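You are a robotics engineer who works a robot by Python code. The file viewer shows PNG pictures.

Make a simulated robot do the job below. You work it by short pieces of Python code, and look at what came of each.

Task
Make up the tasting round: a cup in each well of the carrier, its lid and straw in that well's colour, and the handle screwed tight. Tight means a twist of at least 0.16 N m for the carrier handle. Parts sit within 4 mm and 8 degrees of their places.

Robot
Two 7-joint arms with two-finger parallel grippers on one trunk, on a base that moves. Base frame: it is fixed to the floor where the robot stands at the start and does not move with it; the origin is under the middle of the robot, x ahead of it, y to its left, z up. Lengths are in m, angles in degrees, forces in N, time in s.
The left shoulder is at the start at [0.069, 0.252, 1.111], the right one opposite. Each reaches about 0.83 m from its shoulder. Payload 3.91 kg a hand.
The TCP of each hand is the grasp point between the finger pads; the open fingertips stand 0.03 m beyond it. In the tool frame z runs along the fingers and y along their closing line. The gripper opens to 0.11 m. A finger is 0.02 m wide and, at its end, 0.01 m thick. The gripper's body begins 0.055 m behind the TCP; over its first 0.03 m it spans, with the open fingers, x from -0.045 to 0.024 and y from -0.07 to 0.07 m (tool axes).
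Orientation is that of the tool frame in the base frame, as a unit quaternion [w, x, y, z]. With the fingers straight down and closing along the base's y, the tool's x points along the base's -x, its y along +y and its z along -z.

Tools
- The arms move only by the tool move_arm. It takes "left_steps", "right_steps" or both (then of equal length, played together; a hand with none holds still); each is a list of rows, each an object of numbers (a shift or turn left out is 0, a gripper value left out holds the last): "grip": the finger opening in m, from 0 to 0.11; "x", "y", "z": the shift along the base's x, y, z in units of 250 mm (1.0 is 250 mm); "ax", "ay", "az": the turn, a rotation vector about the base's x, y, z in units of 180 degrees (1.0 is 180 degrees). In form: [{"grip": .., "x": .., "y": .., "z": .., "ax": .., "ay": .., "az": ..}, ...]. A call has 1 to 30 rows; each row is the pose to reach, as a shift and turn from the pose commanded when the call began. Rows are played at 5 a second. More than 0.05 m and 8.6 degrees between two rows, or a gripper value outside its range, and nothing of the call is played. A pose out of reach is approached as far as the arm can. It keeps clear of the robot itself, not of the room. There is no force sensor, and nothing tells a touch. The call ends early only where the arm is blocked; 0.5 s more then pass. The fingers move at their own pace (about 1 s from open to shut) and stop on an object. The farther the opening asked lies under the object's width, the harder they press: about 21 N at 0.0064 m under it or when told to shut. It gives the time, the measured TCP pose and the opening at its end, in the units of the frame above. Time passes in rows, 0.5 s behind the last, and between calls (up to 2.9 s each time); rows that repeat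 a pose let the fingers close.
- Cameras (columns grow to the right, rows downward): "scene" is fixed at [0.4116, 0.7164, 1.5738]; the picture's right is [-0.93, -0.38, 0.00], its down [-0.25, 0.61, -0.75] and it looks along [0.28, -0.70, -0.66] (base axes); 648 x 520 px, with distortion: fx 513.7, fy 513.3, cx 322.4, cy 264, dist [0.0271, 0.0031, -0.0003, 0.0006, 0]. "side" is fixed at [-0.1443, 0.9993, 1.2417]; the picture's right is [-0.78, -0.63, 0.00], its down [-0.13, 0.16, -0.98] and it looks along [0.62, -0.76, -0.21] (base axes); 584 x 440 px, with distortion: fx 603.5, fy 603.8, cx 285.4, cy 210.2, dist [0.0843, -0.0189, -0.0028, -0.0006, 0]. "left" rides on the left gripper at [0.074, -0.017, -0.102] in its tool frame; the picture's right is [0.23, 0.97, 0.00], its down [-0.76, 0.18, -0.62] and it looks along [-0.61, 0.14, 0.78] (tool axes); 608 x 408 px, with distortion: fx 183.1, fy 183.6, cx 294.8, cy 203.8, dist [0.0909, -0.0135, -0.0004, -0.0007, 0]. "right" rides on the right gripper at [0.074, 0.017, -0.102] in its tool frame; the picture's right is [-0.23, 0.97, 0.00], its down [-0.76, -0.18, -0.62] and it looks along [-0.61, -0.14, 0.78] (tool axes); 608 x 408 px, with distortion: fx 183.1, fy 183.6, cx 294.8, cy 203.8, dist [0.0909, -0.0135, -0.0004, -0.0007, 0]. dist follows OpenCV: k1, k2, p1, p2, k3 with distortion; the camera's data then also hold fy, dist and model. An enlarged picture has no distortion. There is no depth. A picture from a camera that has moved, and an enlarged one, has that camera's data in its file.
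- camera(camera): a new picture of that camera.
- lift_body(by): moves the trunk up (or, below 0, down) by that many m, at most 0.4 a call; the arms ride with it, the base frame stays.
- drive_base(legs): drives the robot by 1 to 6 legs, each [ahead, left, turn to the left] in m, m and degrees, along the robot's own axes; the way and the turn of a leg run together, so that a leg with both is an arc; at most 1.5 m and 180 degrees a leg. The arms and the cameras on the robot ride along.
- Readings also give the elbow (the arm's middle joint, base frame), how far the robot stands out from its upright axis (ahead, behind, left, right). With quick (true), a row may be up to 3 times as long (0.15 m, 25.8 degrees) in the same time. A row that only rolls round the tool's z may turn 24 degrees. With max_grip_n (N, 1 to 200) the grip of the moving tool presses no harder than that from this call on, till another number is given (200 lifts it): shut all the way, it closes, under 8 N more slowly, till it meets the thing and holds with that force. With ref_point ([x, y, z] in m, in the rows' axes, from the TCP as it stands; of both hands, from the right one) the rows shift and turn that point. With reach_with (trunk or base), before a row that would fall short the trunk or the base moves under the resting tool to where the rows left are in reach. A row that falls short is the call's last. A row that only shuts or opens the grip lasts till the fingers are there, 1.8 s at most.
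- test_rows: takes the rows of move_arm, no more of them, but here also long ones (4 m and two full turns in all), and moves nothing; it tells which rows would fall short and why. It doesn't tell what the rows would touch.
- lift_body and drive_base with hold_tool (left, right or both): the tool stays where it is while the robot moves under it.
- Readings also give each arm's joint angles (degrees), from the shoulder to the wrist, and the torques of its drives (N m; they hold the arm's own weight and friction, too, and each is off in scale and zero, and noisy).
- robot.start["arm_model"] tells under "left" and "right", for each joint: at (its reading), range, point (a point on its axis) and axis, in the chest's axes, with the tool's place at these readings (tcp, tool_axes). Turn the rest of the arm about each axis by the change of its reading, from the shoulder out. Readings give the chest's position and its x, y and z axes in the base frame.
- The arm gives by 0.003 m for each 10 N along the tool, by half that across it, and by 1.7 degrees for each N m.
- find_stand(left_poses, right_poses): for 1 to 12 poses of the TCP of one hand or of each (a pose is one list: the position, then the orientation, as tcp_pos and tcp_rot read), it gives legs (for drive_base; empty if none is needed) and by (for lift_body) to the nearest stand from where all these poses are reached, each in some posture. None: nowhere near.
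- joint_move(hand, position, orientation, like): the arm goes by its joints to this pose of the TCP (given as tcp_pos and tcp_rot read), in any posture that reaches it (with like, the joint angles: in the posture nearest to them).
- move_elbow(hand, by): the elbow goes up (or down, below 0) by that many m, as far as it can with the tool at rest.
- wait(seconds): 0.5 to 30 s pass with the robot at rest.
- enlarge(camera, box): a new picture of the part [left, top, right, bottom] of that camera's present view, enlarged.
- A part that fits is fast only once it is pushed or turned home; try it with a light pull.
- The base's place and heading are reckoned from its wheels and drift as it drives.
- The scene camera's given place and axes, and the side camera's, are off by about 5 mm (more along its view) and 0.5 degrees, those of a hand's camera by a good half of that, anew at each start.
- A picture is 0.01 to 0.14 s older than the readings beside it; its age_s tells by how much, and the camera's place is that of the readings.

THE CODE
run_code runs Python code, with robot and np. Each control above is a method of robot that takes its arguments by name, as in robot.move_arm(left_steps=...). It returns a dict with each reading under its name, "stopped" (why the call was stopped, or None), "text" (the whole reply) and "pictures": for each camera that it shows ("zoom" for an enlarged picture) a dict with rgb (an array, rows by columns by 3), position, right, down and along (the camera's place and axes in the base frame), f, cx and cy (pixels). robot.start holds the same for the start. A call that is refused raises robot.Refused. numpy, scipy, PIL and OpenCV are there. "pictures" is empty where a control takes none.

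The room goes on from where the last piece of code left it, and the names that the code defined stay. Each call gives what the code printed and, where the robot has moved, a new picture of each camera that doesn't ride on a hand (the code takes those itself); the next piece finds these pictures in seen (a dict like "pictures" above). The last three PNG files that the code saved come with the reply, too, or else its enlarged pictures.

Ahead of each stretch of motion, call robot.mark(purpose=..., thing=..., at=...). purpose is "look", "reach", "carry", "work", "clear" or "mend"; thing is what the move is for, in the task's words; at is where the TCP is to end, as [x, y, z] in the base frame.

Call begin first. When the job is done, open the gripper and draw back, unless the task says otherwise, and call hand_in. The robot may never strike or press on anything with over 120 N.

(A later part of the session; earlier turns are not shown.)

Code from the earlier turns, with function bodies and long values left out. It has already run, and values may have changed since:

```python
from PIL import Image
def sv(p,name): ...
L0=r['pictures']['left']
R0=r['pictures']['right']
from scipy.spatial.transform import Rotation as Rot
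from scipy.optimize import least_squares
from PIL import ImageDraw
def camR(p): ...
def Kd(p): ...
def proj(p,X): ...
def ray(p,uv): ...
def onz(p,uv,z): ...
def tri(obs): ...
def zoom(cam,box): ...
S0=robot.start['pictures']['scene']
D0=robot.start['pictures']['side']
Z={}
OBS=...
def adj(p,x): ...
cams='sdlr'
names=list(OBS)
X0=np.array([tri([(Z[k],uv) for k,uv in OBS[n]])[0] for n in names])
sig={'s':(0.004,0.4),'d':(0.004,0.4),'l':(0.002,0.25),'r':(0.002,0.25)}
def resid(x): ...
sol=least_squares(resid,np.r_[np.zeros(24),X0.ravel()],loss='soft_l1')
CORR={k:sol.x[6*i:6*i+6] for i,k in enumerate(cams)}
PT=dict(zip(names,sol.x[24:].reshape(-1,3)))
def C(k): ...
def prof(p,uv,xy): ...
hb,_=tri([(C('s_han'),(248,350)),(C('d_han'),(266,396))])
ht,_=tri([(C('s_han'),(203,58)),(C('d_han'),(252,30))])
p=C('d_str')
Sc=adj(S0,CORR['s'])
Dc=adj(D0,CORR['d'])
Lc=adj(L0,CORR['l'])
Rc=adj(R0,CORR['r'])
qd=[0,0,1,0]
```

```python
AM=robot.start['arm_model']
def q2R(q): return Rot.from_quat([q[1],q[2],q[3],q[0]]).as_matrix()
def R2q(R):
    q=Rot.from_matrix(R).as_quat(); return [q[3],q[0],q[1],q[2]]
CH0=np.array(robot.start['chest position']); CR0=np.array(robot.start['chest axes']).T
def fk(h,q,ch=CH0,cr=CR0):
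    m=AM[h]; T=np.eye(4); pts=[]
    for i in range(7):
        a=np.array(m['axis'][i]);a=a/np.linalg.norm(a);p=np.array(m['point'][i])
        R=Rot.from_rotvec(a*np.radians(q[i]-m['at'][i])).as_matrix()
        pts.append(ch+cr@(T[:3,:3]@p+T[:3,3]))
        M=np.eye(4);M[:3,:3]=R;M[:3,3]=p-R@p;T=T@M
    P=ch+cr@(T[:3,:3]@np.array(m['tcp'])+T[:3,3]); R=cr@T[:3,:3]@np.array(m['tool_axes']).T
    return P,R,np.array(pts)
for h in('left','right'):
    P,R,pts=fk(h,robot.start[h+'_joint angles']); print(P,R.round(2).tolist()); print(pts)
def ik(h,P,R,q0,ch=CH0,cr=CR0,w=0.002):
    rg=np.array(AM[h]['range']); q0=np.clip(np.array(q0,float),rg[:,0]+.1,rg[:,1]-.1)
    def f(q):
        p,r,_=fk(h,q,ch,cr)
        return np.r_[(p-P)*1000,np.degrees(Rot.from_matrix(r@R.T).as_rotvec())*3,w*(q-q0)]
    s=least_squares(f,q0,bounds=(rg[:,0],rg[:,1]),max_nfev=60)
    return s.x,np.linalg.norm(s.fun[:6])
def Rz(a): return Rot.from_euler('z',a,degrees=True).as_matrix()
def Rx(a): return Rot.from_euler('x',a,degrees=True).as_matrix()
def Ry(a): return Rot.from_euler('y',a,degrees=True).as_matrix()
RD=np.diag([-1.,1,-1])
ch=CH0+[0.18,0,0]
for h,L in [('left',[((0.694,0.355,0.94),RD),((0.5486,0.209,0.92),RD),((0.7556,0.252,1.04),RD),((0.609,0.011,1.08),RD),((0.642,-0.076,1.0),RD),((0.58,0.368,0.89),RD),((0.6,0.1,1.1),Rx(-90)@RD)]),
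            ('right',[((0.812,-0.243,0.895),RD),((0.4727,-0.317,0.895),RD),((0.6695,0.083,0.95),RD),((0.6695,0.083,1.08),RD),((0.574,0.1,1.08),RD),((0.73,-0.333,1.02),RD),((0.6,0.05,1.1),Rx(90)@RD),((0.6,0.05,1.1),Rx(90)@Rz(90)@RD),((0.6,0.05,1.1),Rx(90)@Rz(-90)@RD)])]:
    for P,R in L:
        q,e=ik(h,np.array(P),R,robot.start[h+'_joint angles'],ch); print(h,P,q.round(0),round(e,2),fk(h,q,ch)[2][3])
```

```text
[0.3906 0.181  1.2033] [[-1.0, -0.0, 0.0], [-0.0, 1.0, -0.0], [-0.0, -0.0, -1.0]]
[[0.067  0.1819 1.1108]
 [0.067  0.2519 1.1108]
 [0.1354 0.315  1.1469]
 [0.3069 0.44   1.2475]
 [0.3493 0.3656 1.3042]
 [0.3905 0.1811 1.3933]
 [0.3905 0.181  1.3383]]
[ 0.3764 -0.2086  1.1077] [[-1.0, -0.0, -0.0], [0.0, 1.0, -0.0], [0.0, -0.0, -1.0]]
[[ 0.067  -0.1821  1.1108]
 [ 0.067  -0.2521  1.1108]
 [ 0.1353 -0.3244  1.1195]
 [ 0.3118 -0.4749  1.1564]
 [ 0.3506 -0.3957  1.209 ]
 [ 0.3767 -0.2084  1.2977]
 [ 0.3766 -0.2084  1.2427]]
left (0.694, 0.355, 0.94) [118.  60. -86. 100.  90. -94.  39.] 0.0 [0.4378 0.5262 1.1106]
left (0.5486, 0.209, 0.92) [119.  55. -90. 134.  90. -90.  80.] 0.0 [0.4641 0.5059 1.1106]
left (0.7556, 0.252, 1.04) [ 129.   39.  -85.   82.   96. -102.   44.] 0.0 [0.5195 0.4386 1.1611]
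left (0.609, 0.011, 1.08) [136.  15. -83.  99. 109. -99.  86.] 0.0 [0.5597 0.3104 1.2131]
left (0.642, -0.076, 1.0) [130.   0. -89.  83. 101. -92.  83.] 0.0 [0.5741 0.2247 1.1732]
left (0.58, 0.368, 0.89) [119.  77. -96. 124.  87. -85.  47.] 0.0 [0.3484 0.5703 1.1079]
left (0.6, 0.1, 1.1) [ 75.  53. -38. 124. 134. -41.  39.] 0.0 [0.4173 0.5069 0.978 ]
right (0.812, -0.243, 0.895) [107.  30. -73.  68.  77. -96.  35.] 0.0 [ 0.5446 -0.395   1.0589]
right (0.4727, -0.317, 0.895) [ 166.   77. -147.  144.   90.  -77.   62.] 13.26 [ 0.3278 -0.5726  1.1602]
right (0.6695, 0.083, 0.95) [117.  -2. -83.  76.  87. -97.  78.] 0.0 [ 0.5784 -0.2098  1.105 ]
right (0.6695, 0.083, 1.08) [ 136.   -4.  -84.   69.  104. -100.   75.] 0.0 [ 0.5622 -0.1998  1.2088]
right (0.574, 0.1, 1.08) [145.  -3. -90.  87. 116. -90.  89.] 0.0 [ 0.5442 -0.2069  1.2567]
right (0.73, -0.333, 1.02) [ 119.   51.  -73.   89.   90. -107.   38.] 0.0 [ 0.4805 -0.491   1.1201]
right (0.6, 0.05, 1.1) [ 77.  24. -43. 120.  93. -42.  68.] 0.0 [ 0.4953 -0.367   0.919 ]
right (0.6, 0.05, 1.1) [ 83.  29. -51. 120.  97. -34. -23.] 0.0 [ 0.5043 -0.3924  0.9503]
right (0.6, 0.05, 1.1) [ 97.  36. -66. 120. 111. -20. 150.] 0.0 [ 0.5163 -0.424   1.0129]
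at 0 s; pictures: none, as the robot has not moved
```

```python
ch=CH0+[0.155,0.02,0]
for h,L in [('right',[((0.812,-0.243,0.895),RD),((0.4727,-0.317,0.895),RD),((0.4727,-0.317,0.895),Rz(60)@RD),((0.6695,0.083,1.08),Rz(90)@RD)]),('left',[((0.7556,0.252,1.10),RD),((0.609,0.011,1.08),RD)])]:
    for P,R in L:
        q,e=ik(h,np.array(P),R,robot.start[h+'_joint angles'],ch); print(h,P,q.round(0),round(e,2))
robot.mark(purpose='reach',thing='cup',at=[0.5486,0.2,1.2])
r=robot.drive_base(legs=[[0.155,0.02,0]]); print(r['text']); LAST=r
L1=robot.camera(camera='left')['pictures']['left']; R1=robot.camera(camera='right')['pictures']['right']
sv(L1,'a.png'); sv(R1,'b.png')
```

```text
right (0.812, -0.243, 0.895) [107.  27. -70.  57.  73. -96.  27.] 0.0
right (0.4727, -0.317, 0.895) [104.  84. -80. 142.  85. -88.  58.] 0.0
right (0.4727, -0.317, 0.895) [104.  84. -81. 142.  85. -88.  -2.] 0.0
right (0.6695, 0.083, 1.08) [136.  -2. -87.  66. 105. -99. -20.] 0.0
left (0.7556, 0.252, 1.1) [ 135.   31.  -86.   68.   99. -107.   40.] 0.0
left (0.609, 0.011, 1.08) [136.  11. -84.  91. 107. -99.  82.] 0.0
clock: 1.8
left_tcp_pos: [0.5463, 0.2024, 1.2021]
left_tcp_rot: [0.0, -0.002, 1.0, 0.0]
left_width: 0.1101
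left_joint angles: [146.8, 39.2, -72.8, 105.6, 123.1, -115.2, 77.5]
left_joint torques: [15.65, -0.25, 6.67, -2.84, 0.27, 0.1, 0.09]
left_elbow: [0.4582, 0.4626, 1.2462]
right_tcp_pos: [0.5335, -0.1878, 1.1069]
right_tcp_rot: [0.0, 0.0, 1.0, 0.001]
right_width: 0.1099
right_joint angles: [126.2, 46.4, -61.5, 121.8, 113.9, -115.2, 82.1]
right_joint torques: [14.95, -1.58, 6.26, -3.62, -0.02, -0.02, 0.1]
right_elbow: [0.4689, -0.4539, 1.1578]
trunk travel left (down, up): [-0.375, 0.139]
robot x, y, heading: [0.1523, 0.0179, 0.3]
stands out: [0.439, 0.299, 0.513, 0.55]
chest position: [0.2055, 0.0198, 1.1192]
chest axes: [[0.8745, 0.0024, -0.485], [-0.0028, 1.0, -0.0002], [0.485, 0.0015, 0.8745]]
at 2 s; pictures: scene, side, a.png, b.png
```

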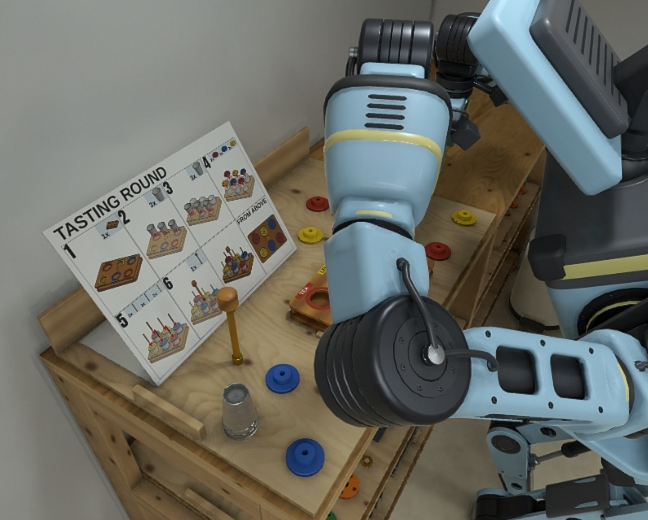

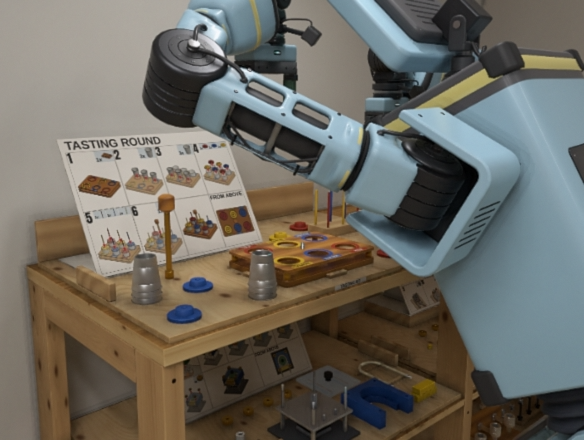

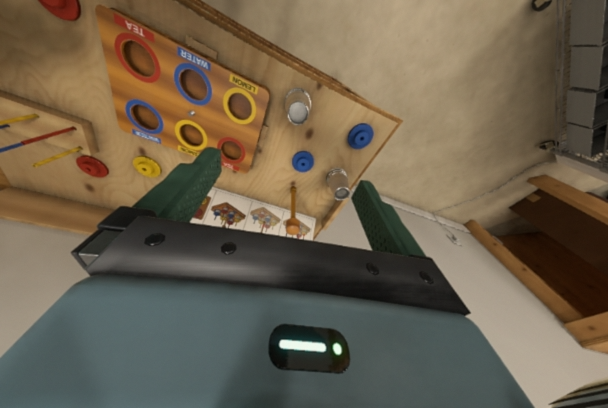

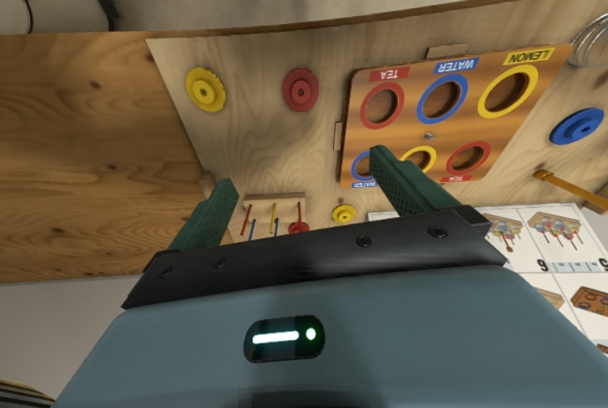

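```python
for p in (L0,L1,R0,R1): print(p['position'],p['right'],p['down'],p['along'])
r=robot.camera(camera='left'); print(r['text']); print(r['pictures']['left']['position'])
Z['L_car']=zoom('left',[95,15,275,180])
Z['L_cup']=zoom('left',[255,80,395,215])
Z['R_car']=zoom('right',[335,40,585,195])
for k,n in zip(['L_car','L_cup','R_car'],'abc'): sv(Z[k],n+'.png'); print(k,Z[k]['rgb'].shape,Z[k]['f'],Z[k]['position'])
```

```text
[0.3189 0.1633 1.3044] [-0.2289  0.9734 -0.0018] [0.7622 0.1804 0.6218] [ 0.6056  0.141  -0.7832]
[0.4715 0.1844 1.3051] [-0.2324  0.9727  0.0007] [0.7604 0.1812 0.6237] [ 0.6064  0.1455 -0.7817]
[ 0.3042 -0.1917  1.2098] [ 0.2274  0.9738 -0.0001] [ 0.762  -0.1778  0.6228] [ 0.6064 -0.1417 -0.7825]
[ 0.4595 -0.1711  1.2097] [ 0.2242  0.9745 -0.0005] [ 0.7622 -0.1749  0.6233] [ 0.6073 -0.1401 -0.782 ]
taken
[0.4715 0.1844 1.3051]
L_car (410, 608, 3) 488.7 [0.4715 0.1844 1.3051]
L_cup (410, 608, 3) 576.6 [0.4715 0.1844 1.3051]
R_car (410, 608, 3) 505.6 [ 0.4595 -0.1711  1.2097]
at 2 s; pictures: a.png, b.png, c.png
```

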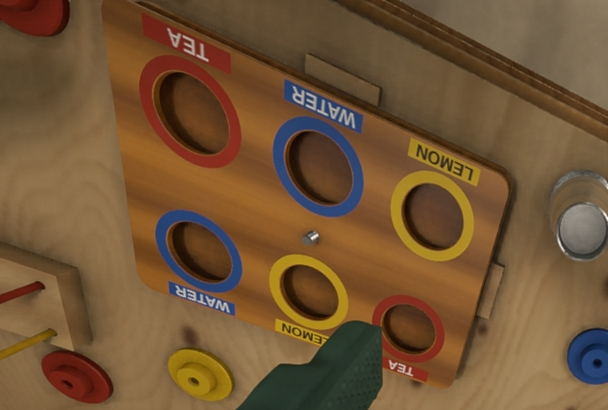

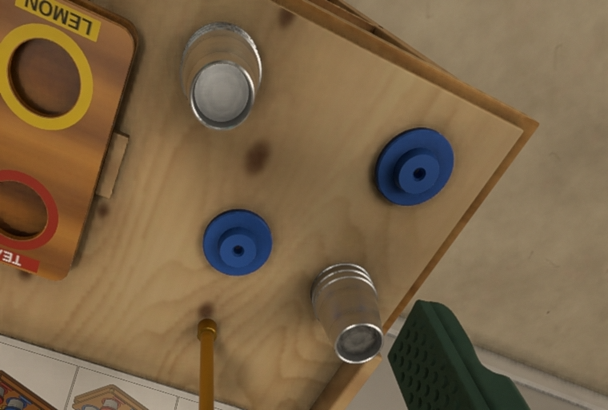

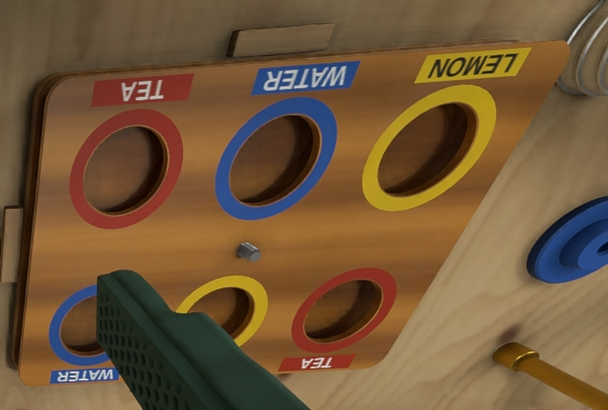

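```python
from scipy.ndimage import map_coordinates, gaussian_filter
def circ(c,r,n=(0,0,1),N=72,a0=0,a1=360):
    n=np.array(n,float);n/=np.linalg.norm(n)
    u=np.cross(n,[0,1,0]) if abs(n[1])<.9 else np.cross(n,[1,0,0]); u=-u/np.linalg.norm(u); v=np.cross(n,u)
    a=np.radians(np.linspace(a0,a1,N,endpoint=False))
    return np.array(c)+r*(np.outer(np.cos(a),u)+np.outer(np.sin(a),v))
def samp(img,pts):
    return np.stack([map_coordinates(img[...,k],[pts[...,1],pts[...,0]],order=1,mode='nearest') for k in range(img.shape[2])],-1)
def ring_edges(p,c,r,rin,w=5):
    img=gaussian_filter(p['rgb'].astype(float),(0.6,0.6,0))
    P=proj(p,circ(c,r)); Pi=proj(p,circ(c,rin))
    T=np.roll(P,-1,0)-np.roll(P,1,0); Nn=np.c_[T[:,1],-T[:,0]]; Nn/=np.linalg.norm(Nn,axis=1)[:,None]
    Nn*=np.sign(np.sum(Nn*(P-Pi),1))[:,None]
    col=np.median(samp(img,Pi),0); s=np.arange(-w,w+.01,0.25); out=[]
    H,W=img.shape[:2]
    for a,n in zip(P,Nn):
        if not(w+2<a[0]<W-w-2 and w+2<a[1]<H-w-2): continue
        v=samp(img,a+np.outer(s,n)); d=np.linalg.norm(v-col,axis=1)
        i0=np.argmin(d[:len(s)//2+6])
        if d[i0]>16: continue
        i0=np.where(d[:len(s)//2+14]<max(10,d[i0]+4))[0].max()
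        g=np.linalg.norm(np.gradient(v,axis=0),axis=1)
        j=i0+np.argmax(g[i0:i0+14])
        if j<3 or j>len(s)-5 or g[j]<1.5: continue
        o=v[min(j+10,len(s)-1)]
        if not(o[0]>o[1]*1.15 and o[1]>o[2]*1.2 and o[0]>70): continue
        ww=g[j-3:j+4]**2; out.append(a+n*(ww@s[j-3:j+4])/ww.sum())
    return np.array(out)
def fit_circle_z(p,E,z,r=None):
    Q=onz(p,E,z)[:,:2]
    f=lambda x: np.linalg.norm(Q-x[:2],axis=1)-(r or x[2])
    s=least_squares(f,np.r_[Q.mean(0),0.03],loss='soft_l1',f_scale=0.0003)
    return s.x,np.median(abs(s.fun))
WELLS=['tea_far','lem_far','wat_far','lem_near','wat_near','tea_near']
def draw(p,items,name,scale=1):
    im=Image.fromarray(p['rgb']); 
    if scale!=1: im=im.resize((im.width*scale,im.height*scale),Image.BICUBIC)
    d=ImageDraw.Draw(im)
    for pts,colr in items:
        for u,v in pts:
            u=(u+.5)*scale-.5; v=(v+.5)*scale-.5
            d.ellipse([u-.8,v-.8,u+.8,v+.8],fill=colr)
    im.save(name)
def CC(k): return adj(Z[k],CORR[k[0].lower()])
for k,n in zip(['L_car','R_car','s_car'],'abc'):
    draw(CC(k),[(proj(CC(k),circ(PT[w],0.0308)),'lime') for w in WELLS],n+'.png')
for k,w,uv in [('L_cup','cupB',(221,95)),('L_cup','cupA',(359,343)),('L_cup','lid_b_in',(238,250.5)),('L_cup','lid_b_out',(419,173.5)),('L_car','lid_y_far',(196,382)),('L_car','lid_r_far',(66,384))]:
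    print(w,onz(CC(k),uv,PT[w][2])[0]-PT[w])
```

```text
cupB [0.0013 0.0021 0.    ]
cupA [0.0026 0.0033 0.    ]
lid_b_in [0.0021 0.0037 0.    ]
lid_b_out [0.0015 0.0039 0.    ]
lid_y_far [0.0024 0.0045 0.    ]
lid_r_far [0.0019 0.0017 0.    ]
at 2 s; pictures: a.png, b.png, c.png
```

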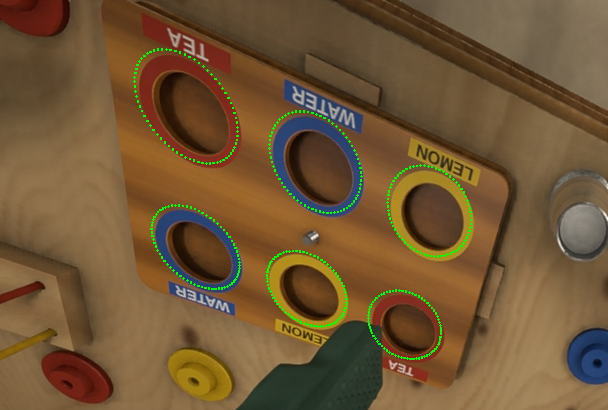

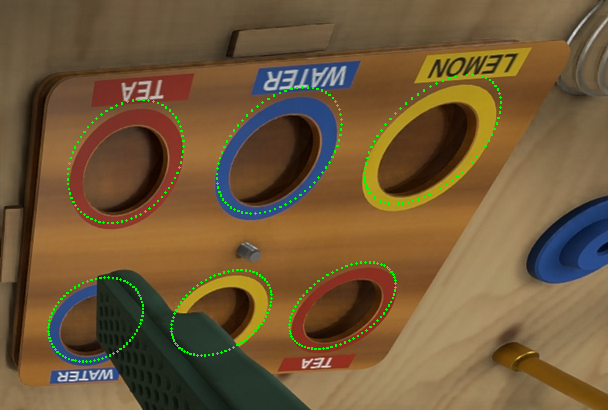

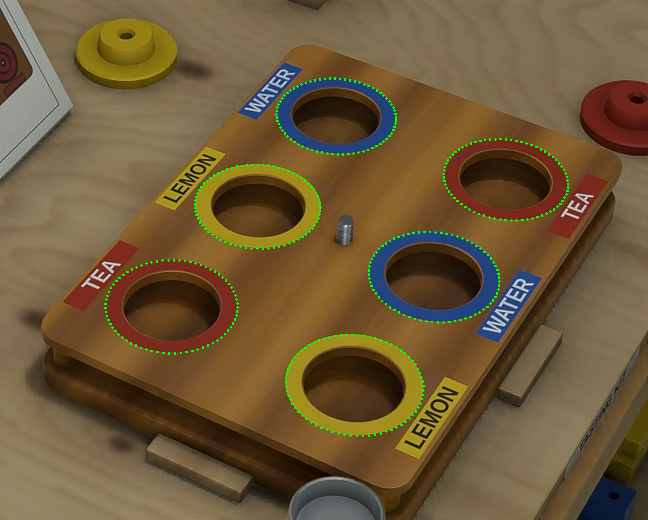

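```python
CAMT={'left':np.array([0.074,-0.017,-0.102]),'right':np.array([0.074,0.017,-0.102])}
CMD={}
for h,p in(('left',L1),('right',R1)):
    R=q2R(LAST[h+'_tcp_rot']); P=0.5*(np.array(LAST[h+'_tcp_pos'])+np.array(p['position'])-R@CAMT[h])
    CMD[h]=[P,R,0.11]; print(h,P)
LOG=[]
def ease(t,a=0.25):
    t=np.clip(t,0,1); v=1/(1-a)
    return np.where(t<a,v*t*t/(2*a),np.where(t>1-a,1-v*(1-t)**2/(2*a),v*(t-a/2)))
def curve(pts,rad=0.04):
    pts=[np.array(p,float) for p in pts]; out=[pts[0]]
    rads=rad if hasattr(rad,'__len__') else [rad]*(len(pts)-2)
    for i in range(1,len(pts)-1):
        a,b,c=pts[i-1],pts[i],pts[i+1]; la=np.linalg.norm(a-b); lc=np.linalg.norm(c-b)
        if la<1e-6 or lc<1e-6: out.append(b); continue
        ra=min(rads[i-1],la*(1 if i==1 else .5)); rc=min(rads[i-1],lc*(1 if i==len(pts)-2 else .5))
        p0=b+(a-b)*ra/la; p2=b+(c-b)*rc/lc
        for t in np.linspace(0,1,15): out.append((1-t)**2*p0+2*t*(1-t)*b+t*t*p2)
    out.append(pts[-1]); out=np.array(out)
    s=np.r_[0,np.cumsum(np.linalg.norm(np.diff(out,axis=0),axis=1))]
    return out,s
def slerp(Ra,Rb,t): return Rot.from_rotvec(Rot.from_matrix(Rb@Ra.T).as_rotvec()*t).as_matrix()@Ra
def seg(st,pts,R=None,g=None,n=None,rad=0.04,rw=(0,1),gw=(0,1),v=0.036,Rf=None,a=0.25):
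    """st=[P,R,g]; pts via points and end; rw,gw: share of the time in which the turn / the grip change runs"""
    P0,R0_,g0=st; R=R0_ if R is None else R; g=g0 if g is None else g
    cu,s=curve([P0]+list(pts),rad)
    ang=np.degrees(Rot.from_matrix(R@R0_.T).magnitude())
    if n is None: n=int(np.ceil(max(s[-1]/v/(1-a),ang/8.2/0.85/(rw[1]-rw[0]),2)))
    out=[]
    for i in range(1,n+1):
        t=i/n; u=float(ease(t,a))*s[-1]
        P=np.array([np.interp(u,s,cu[:,k]) for k in range(3)]) if s[-1]>1e-9 else np.array(pts[-1],float)
        tr=float(ease((t-rw[0])/(rw[1]-rw[0]),0.15))
        Ri=Rf(tr) if Rf else slerp(R0_,R,tr)
        tg=np.clip((t-gw[0])/(gw[1]-gw[0]),0,1)
        out.append([P,Ri,g0+(g-g0)*tg])
    return out
def hold(st,n=1,g=None): return [[st[0],st[1],st[2] if g is None else g] for _ in range(n)]
def rows_of(h,tr):
    P0,R0_,g0=CMD[h]; rows=[]; prev=np.zeros(3)
    for P,R,g in tr:
        d=(P-P0)/0.25; rv=Rot.from_matrix(R@R0_.T).as_rotvec()/np.pi
        m=np.linalg.norm(rv)
        if m>1e-6:
            alt=rv-2*rv/m
            if np.linalg.norm(alt-prev)<np.linalg.norm(rv-prev): rv=alt
        prev=rv
        rows.append(dict(grip=float(np.clip(g,0,0.11)),x=float(d[0]),y=float(d[1]),z=float(d[2]),ax=float(rv[0]),ay=float(rv[1]),az=float(rv[2])))
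    return rows
def _args(left,right):
    n=max(len(left or []),len(right or [])); T={}
    for h,tr in(('left',left),('right',right)):
        if tr: T[h]=list(tr)+hold(tr[-1],n-len(tr))
    return T,{h+'_steps':rows_of(h,T[h]) for h in T}
def test(left=None,right=None):
    T,kw=_args(left,right); r=robot.test_rows(**kw); print(r['text']); return r
def go(left=None,right=None,**k):
    global LAST
    T,kw=_args(left,right); r=robot.move_arm(**kw,**k); LAST=r
    for h in T: CMD[h]=[np.array(T[h][-1][0]),np.array(T[h][-1][1]),T[h][-1][2]]
    print('t',r['clock'],'stopped',r['stopped'])
    for h in('left','right'):
        e=np.array(r[h+'_tcp_pos'])-CMD[h][0]; er=np.degrees(Rot.from_matrix(q2R(r[h+'_tcp_rot'])@CMD[h][1].T).as_rotvec())
        if h in T: print(' ',h,np.array(r[h+'_tcp_pos']),'err mm',(e*1000).round(1),'deg',er.round(1),'w',r[h+'_width'],'elb',r[h+'_elbow'],'q',r[h+'_joint angles'],'tq',r[h+'_joint torques'])
    LOG.append(({h:[np.array(x) for x in CMD[h]] for h in CMD},{k:v for k,v in r.items() if k!='pictures'}))
    if r['stopped']: print(r['text']); raise RuntimeError('stopped')
    return r
RLH=Rx(-90)@RD; RRH=Rx(90)@Rz(90)@RD
HO=np.array([0.60,0.11,1.11])   # left TCP at hand-over
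GAP=0.0725
tl=seg(CMD['left'],[HO],RLH); tr=seg(CMD['right'],[HO-[0,GAP,0]],RRH); print(len(tl),len(tr))
test(tl,tr)
```

```text
left [0.5459 0.202  1.2026]
right [ 0.5335 -0.1878  1.1073]
13 18
every row is in reach
at 2 s; pictures: scene, side
```

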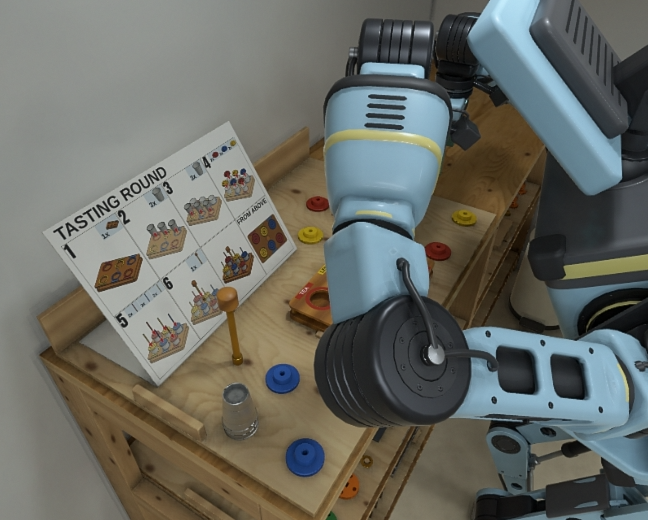

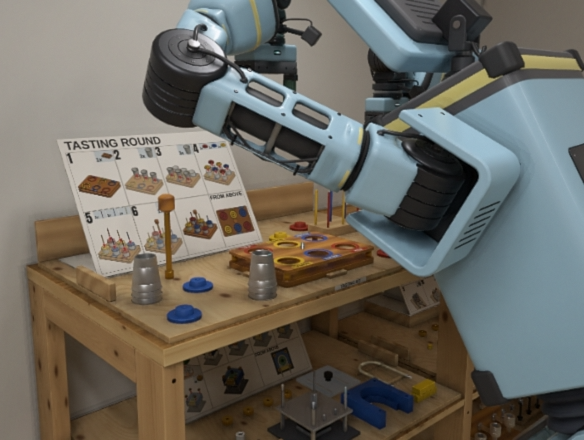

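```python
OFF=np.array([0.002,0.002,0])
cB=PT['cupB']+OFF
PRE=HO-[0,GAP+0.06,0]
robot.mark(purpose='reach',thing='cup',at=[float(cB[0]),float(cB[1]),0.945])
tl=seg(CMD['left'],[[cB[0],cB[1],1.0]],RD,g=0.075,n=9)
tr=seg(CMD['right'],[(CMD['right'][0]+PRE)/2+[0,0,0.01]],slerp(CMD['right'][1],RRH,0.5),g=0.09,n=9)
r=go(tl,tr,max_grip_n=16); print(r['text'])
Z['L2']=robot.camera(camera='left')['pictures']['left']; Z['R2']=robot.camera(camera='right')['pictures']['right']
Z['L2z']=zoom('left',[200,70,380,220])
sv(Z['L2'],'a.png'); sv(Z['R2'],'b.png'); sv(Z['L2z'],'c.png')
```

```text
t 4.4 stopped None
  left [0.5507 0.2113 1.0002] err mm [0.1 0.  0.2] deg [-0.2  0.1  0.3] w 0.075 elb [0.4553, 0.5038, 1.167] q [132.2, 49.1, -89.5, 126.4, 103.2, -93.0, 77.8] tq [15.81, -0.52, 7.46, -0.86, 0.29, 0.1, 0.11]
  right [ 0.5664 -0.1054  1.1188] err mm [-0.3 -0.2  0.2] deg [-0.1 -0.3  0.1] w 0.09 elb [0.4262, -0.4952, 1.1006] q [111.7, 56.4, -51.9, 133.3, 96.7, -69.3, 42.7] tq [13.16, -0.52, 6.27, -3.6, -0.22, 0.64, 0.26]
clock: 4.4
left_tcp_pos: [0.5507, 0.2113, 1.0002]
left_tcp_rot: [-0.001, -0.003, 1.0, -0.002]
left_width: 0.075
left_joint angles: [132.2, 49.1, -89.5, 126.4, 103.2, -93.0, 77.8]
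left_joint torques: [15.81, -0.52, 7.46, -0.86, 0.29, 0.1, 0.11]
left_elbow: [0.4553, 0.5038, 1.167]
right_tcp_pos: [0.5664, -0.1054, 1.1188]
right_tcp_rot: [0.29, -0.29, 0.865, 0.288]
right_width: 0.09
right_joint angles: [111.7, 56.4, -51.9, 133.3, 96.7, -69.3, 42.7]
right_joint torques: [13.16, -0.52, 6.27, -3.6, -0.22, 0.64, 0.26]
right_elbow: [0.4262, -0.4952, 1.1006]
left joints allow a turn about the tool's z of: [250.0, -100.0]
right joints allow a turn about the tool's z of: [130.0, -210.0]
trunk travel left (down, up): [-0.375, 0.139]
robot x, y, heading: [0.1527, 0.0179, 0.3]
stands out: [0.465, 0.3, 0.548, 0.59]
chest position: [0.2051, 0.0196, 1.1192]
chest axes: [[0.8749, 0.0025, -0.4843], [-0.0028, 1.0, 0.0001], [0.4843, 0.0013, 0.8749]]
at 4 s; pictures: scene, side, a.png, b.png, c.png
```

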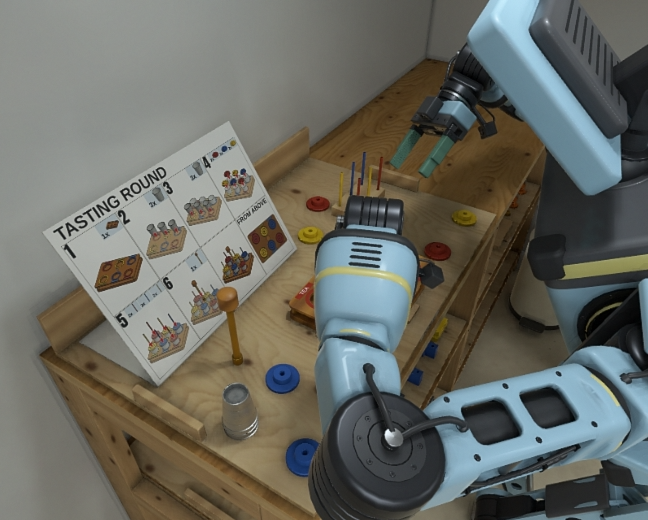

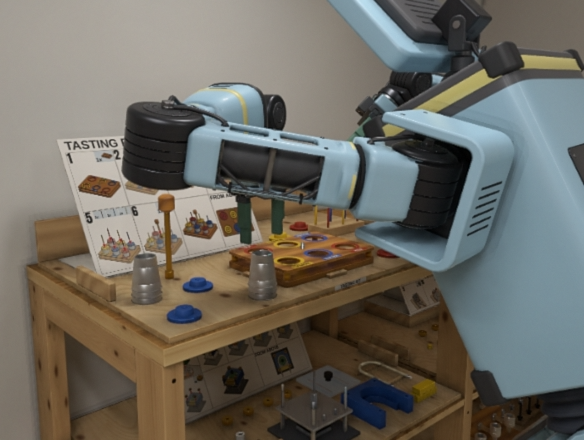

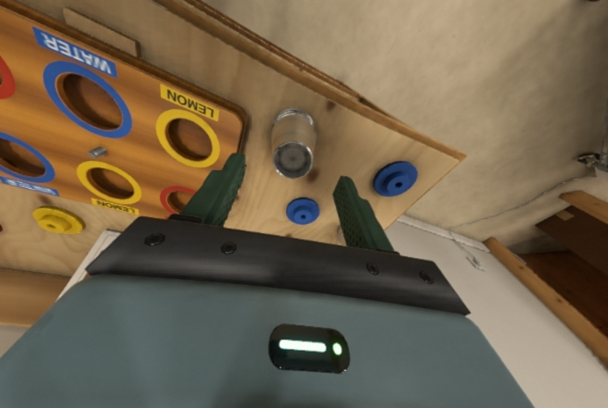

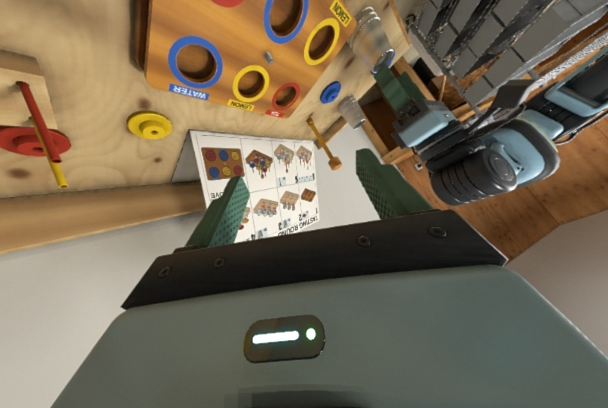

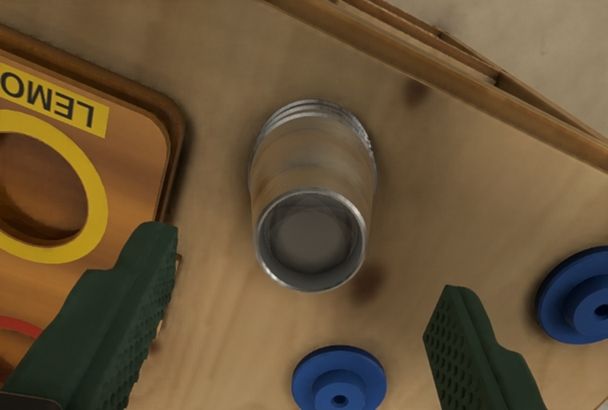

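```python
def finger_pts(P,R,w,N=12):
    pts=[]
    for s in(-1,1):
        for x in(-0.01,0.01):
            for z in np.linspace(-0.02,0.03,N): pts.append([x,s*w/2,z])
        for x in np.linspace(-0.01,0.01,6): pts+= [[x,s*w/2,0.03],[x,s*(w/2+0.01),0.03]]
    return P+np.array(pts)@R.T
Z['d2']=zoom('side',[210,195,320,305]); Z['s2']=zoom('scene',[375,85,495,185])
P,R,w=CMD['left']
p=Z['L2z']
draw(p,[(proj(p,finger_pts(P,R,0.075)),'red'),(proj(p,circ(cB,0.019)),'lime'),(proj(p,circ([cB[0],cB[1],0.862],0.0268)),'lime')],'a.png',2)
p=CC('d2'); draw(p,[(proj(p,finger_pts(P-OFF,R,0.075)),'red'),(proj(p,circ(PT['cupB'],0.019)),'lime')],'b.png',2)
P,R,w=CMD['right']
p=CC('s2'); draw(p,[(proj(p,finger_pts(P-OFF,R,0.09)),'red')],'c.png',2)
```

```text
at 4 s; pictures: a.png, b.png, c.png
```

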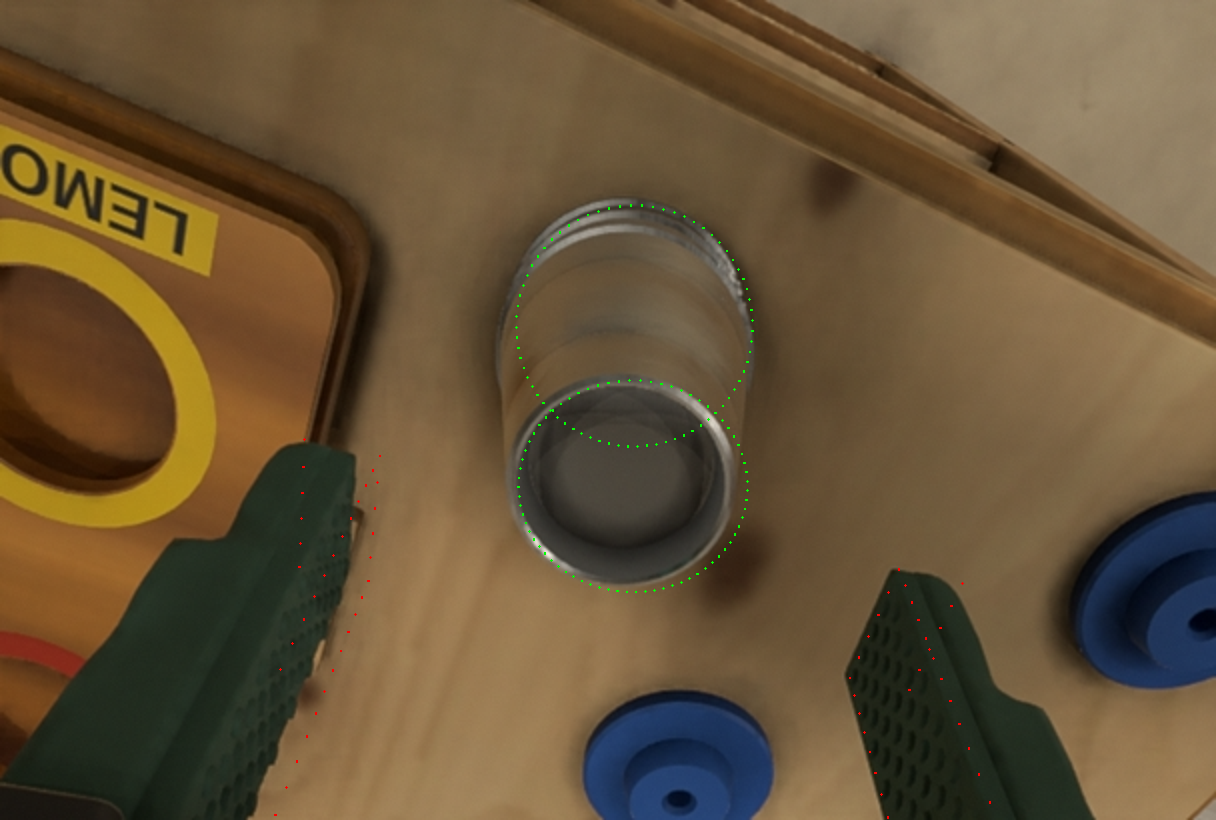

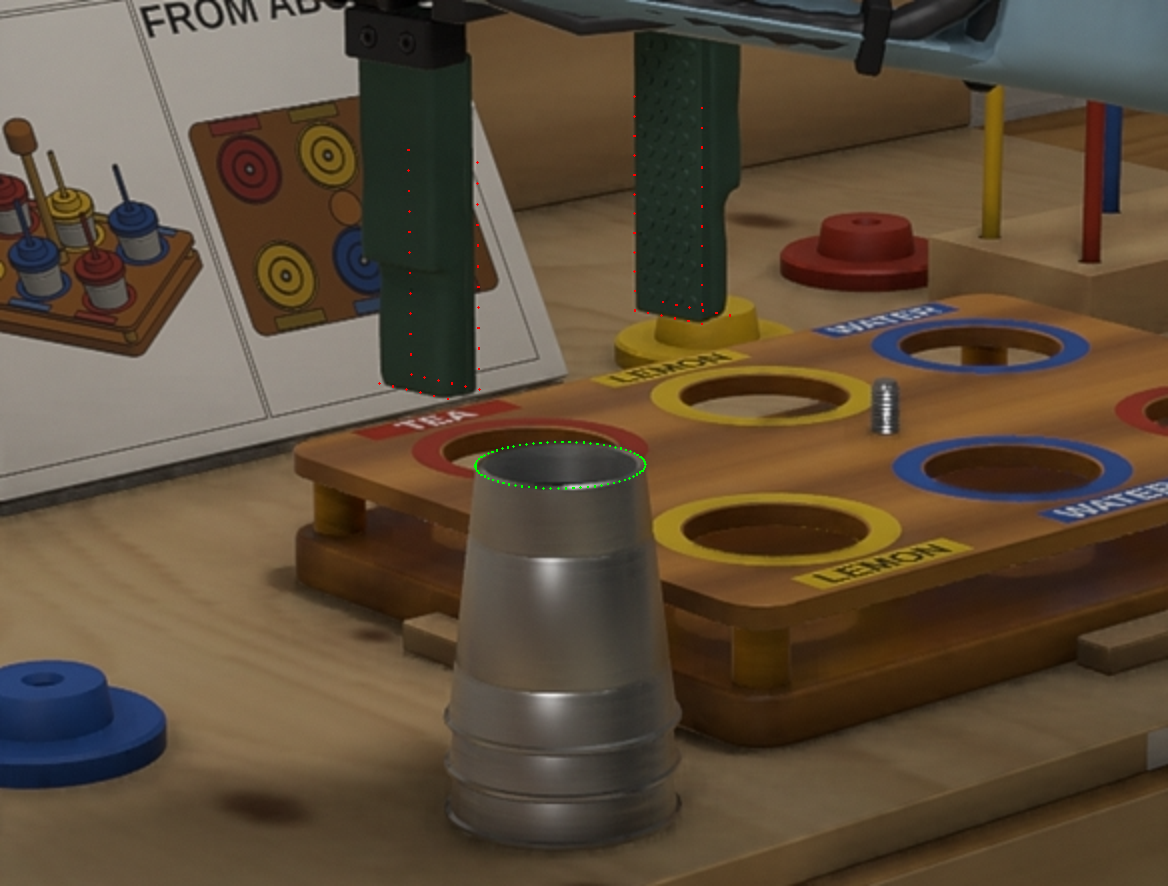

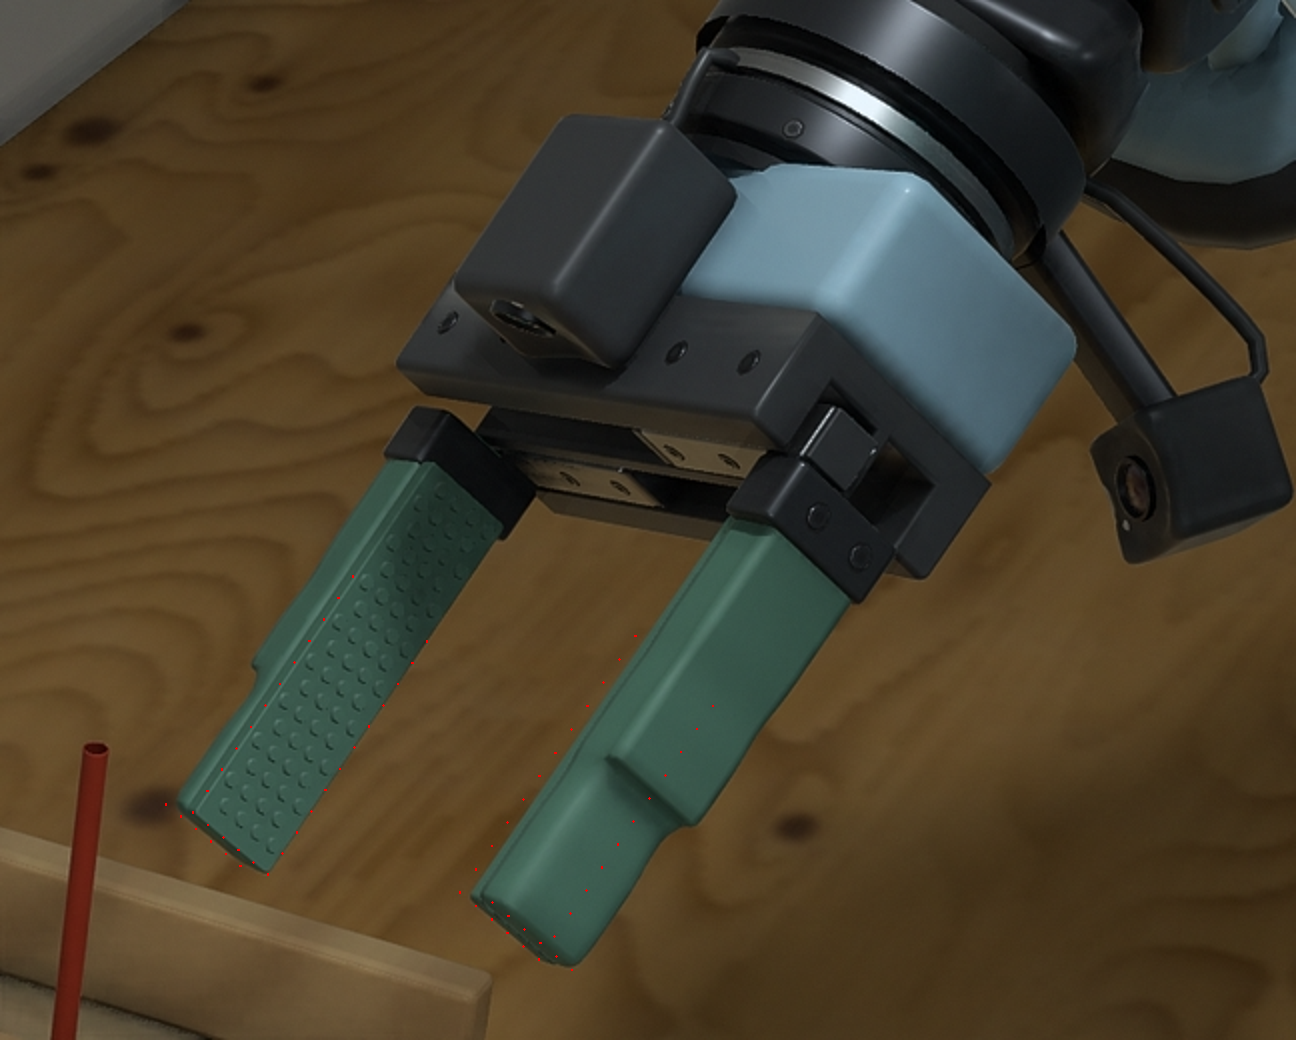

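```python
tl=seg(CMD['left'],[[cB[0],cB[1],0.945]],RD,g=0.066,n=6)
tl+=hold(tl[-1],1)
tr=seg(CMD['right'],[PRE],RRH,g=0.08,n=9)
tl+=hold(tl[-1],2)
tl+=hold(tl[-1],1,g=0.0)
r=go(tl,tr)
Z['L3z']=zoom('left',[200,100,380,250]); sv(Z['L3z'],'a.png')
Z['d3']=zoom('side',[210,205,320,315]); sv(Z['d3'],'b.png')
Z['R3']=robot.camera(camera='right')['pictures']['right']; sv(Z['R3'],'c.png')
```

```text
t 7.4 stopped None
  left [0.5513 0.2107 0.9438] err mm [ 0.7 -0.6 -1.2] deg [-0.2  0.1  0. ] w 0.043 elb [0.4594, 0.5064, 1.1372] q [125.7, 49.4, -93.0, 128.0, 94.9, -88.9, 78.4] tq [15.52, 0.52, 7.32, 0.31, 0.22, 0.18, 0.08]
  right [ 0.5985 -0.0212  1.11  ] err mm [-1.5  1.3  0. ] deg [-0.1 -0.1 -0.1] w 0.0806 elb [0.4455, -0.4313, 0.9574] q [79.0, 40.0, -39.5, 119.4, 118.0, -42.1, -38.1] tq [16.01, 2.21, 6.96, 0.82, 0.34, 0.87, 0.17]
at 7 s; pictures: scene, side, a.png, b.png, c.png
```

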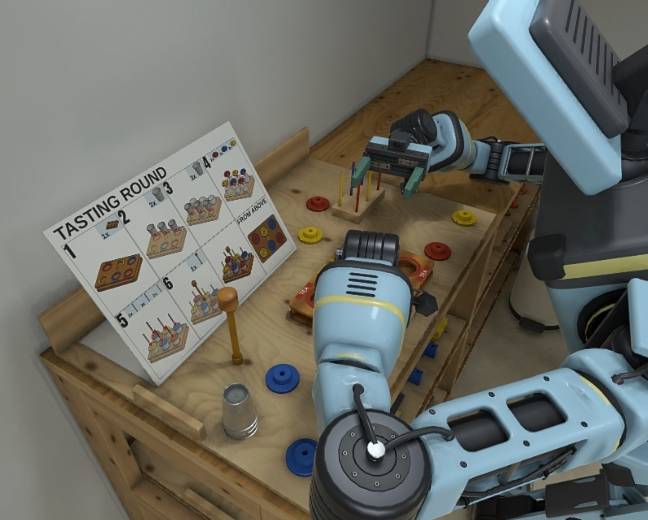

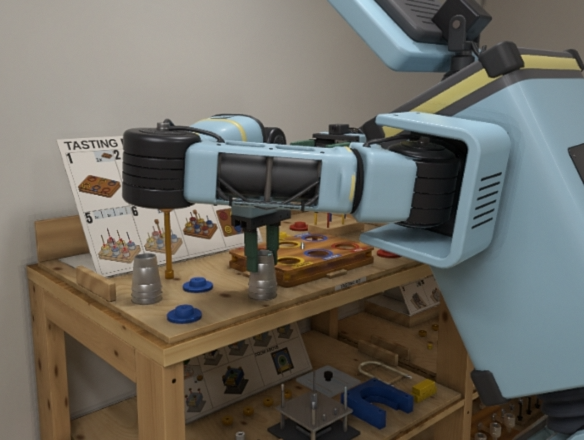

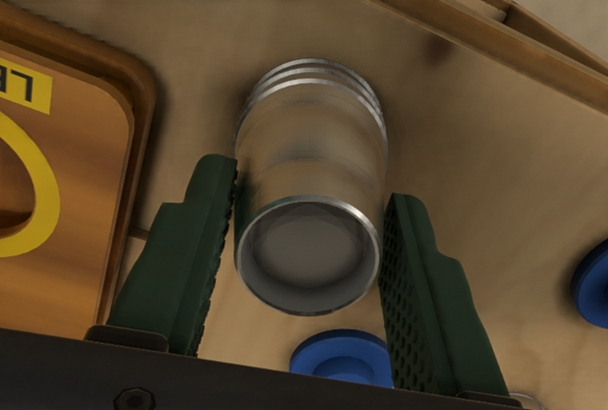

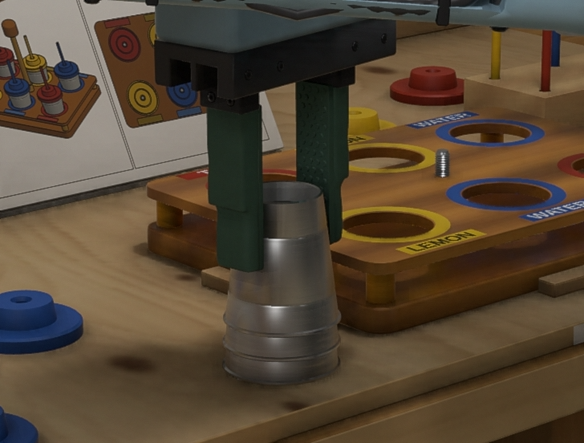

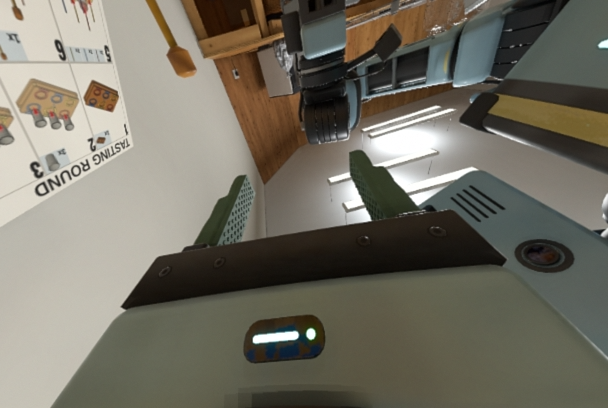

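```python
HO=np.array([0.59,0.11,1.145]); PRE=HO-[0,GAP+0.06,0]
robot.mark(purpose='carry',thing='cup',at=HO.tolist())
tl=seg(CMD['left'],[[cB[0],cB[1],1.02]],n=7)
tr=seg(CMD['right'],[PRE],n=7)
r=go(tl,tr)
Z['L4z']=zoom('left',[200,70,380,250]); sv(Z['L4z'],'a.png')
Z['d4']=zoom('side',[200,185,330,315]); sv(Z['d4'],'b.png')
```

```text
t 9.9 stopped None
  left [0.5504 0.2114 1.0204] err mm [-0.2  0.1  0.4] deg [-0.2  0.1  0. ] w 0.0423 elb [0.4556, 0.5034, 1.1739] q [133.2, 48.6, -87.5, 125.3, 105.6, -95.1, 77.6] tq [15.8, -0.72, 7.44, -0.97, 0.27, 0.19, 0.07]
  right [ 0.5897 -0.0219  1.1452] err mm [-0.3  0.6  0.2] deg [ 0.  -0.1 -0.1] w 0.0806 elb [0.4517, -0.4349, 0.9794] q [83.3, 40.5, -39.2, 121.2, 117.0, -41.5, -31.6] tq [15.35, 0.91, 6.88, 0.81, 0.29, 0.95, 0.2]
at 10 s; pictures: scene, side, a.png, b.png
```

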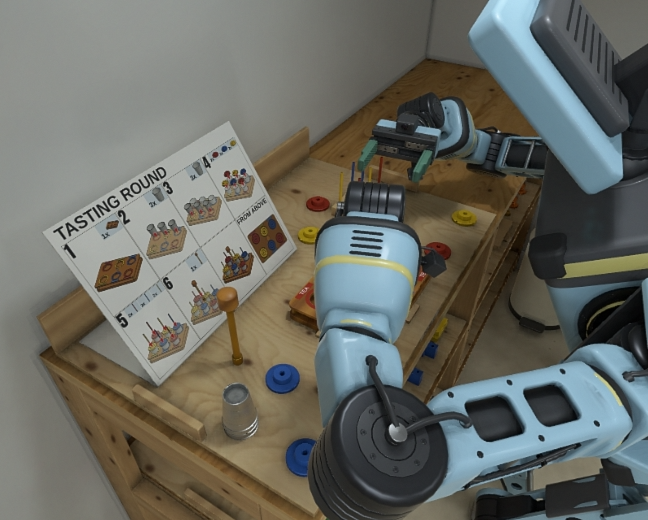

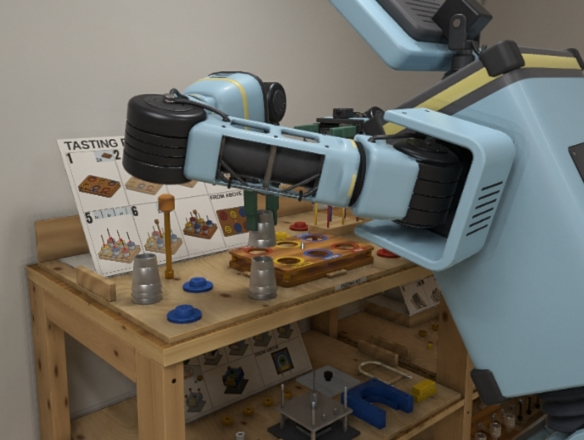

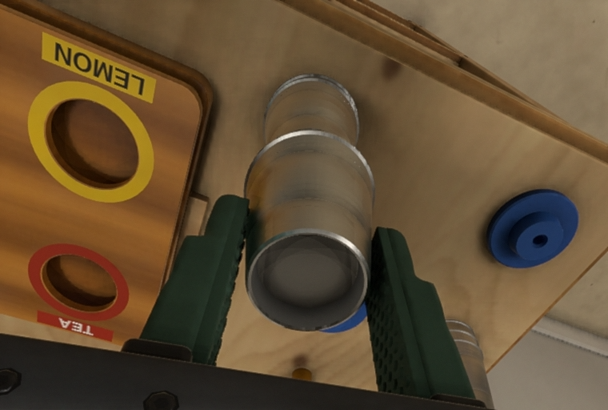

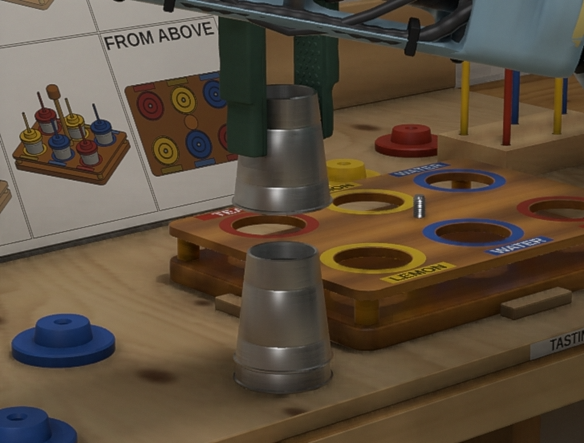

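```python
tl=seg(CMD['left'],[[0.57,0.17,1.12],HO],RLH,rad=0.08,n=14)
r=go(tl)
Z['L5z']=zoom('left',[200,70,380,250]); sv(Z['L5z'],'a.png')
Z['R5z']=zoom('right',[200,70,400,250]); sv(Z['R5z'],'b.png')
Z['s5']=zoom('scene',[300,100,460,260]); sv(Z['s5'],'c.png')
```

```text
t 13.2 stopped None
  left [0.5903 0.1091 1.1445] err mm [ 0.3 -0.9 -0.5] deg [0.1 0.1 0.2] w 0.0423 elb [0.4139, 0.5338, 1.0421] q [94.4, 55.7, -53.8, 120.6, 145.1, -35.7, 36.3] tq [15.83, 4.18, 7.76, 1.3, 0.64, 0.66, 0.15]
at 13 s; pictures: scene, side, a.png, b.png, c.png
```

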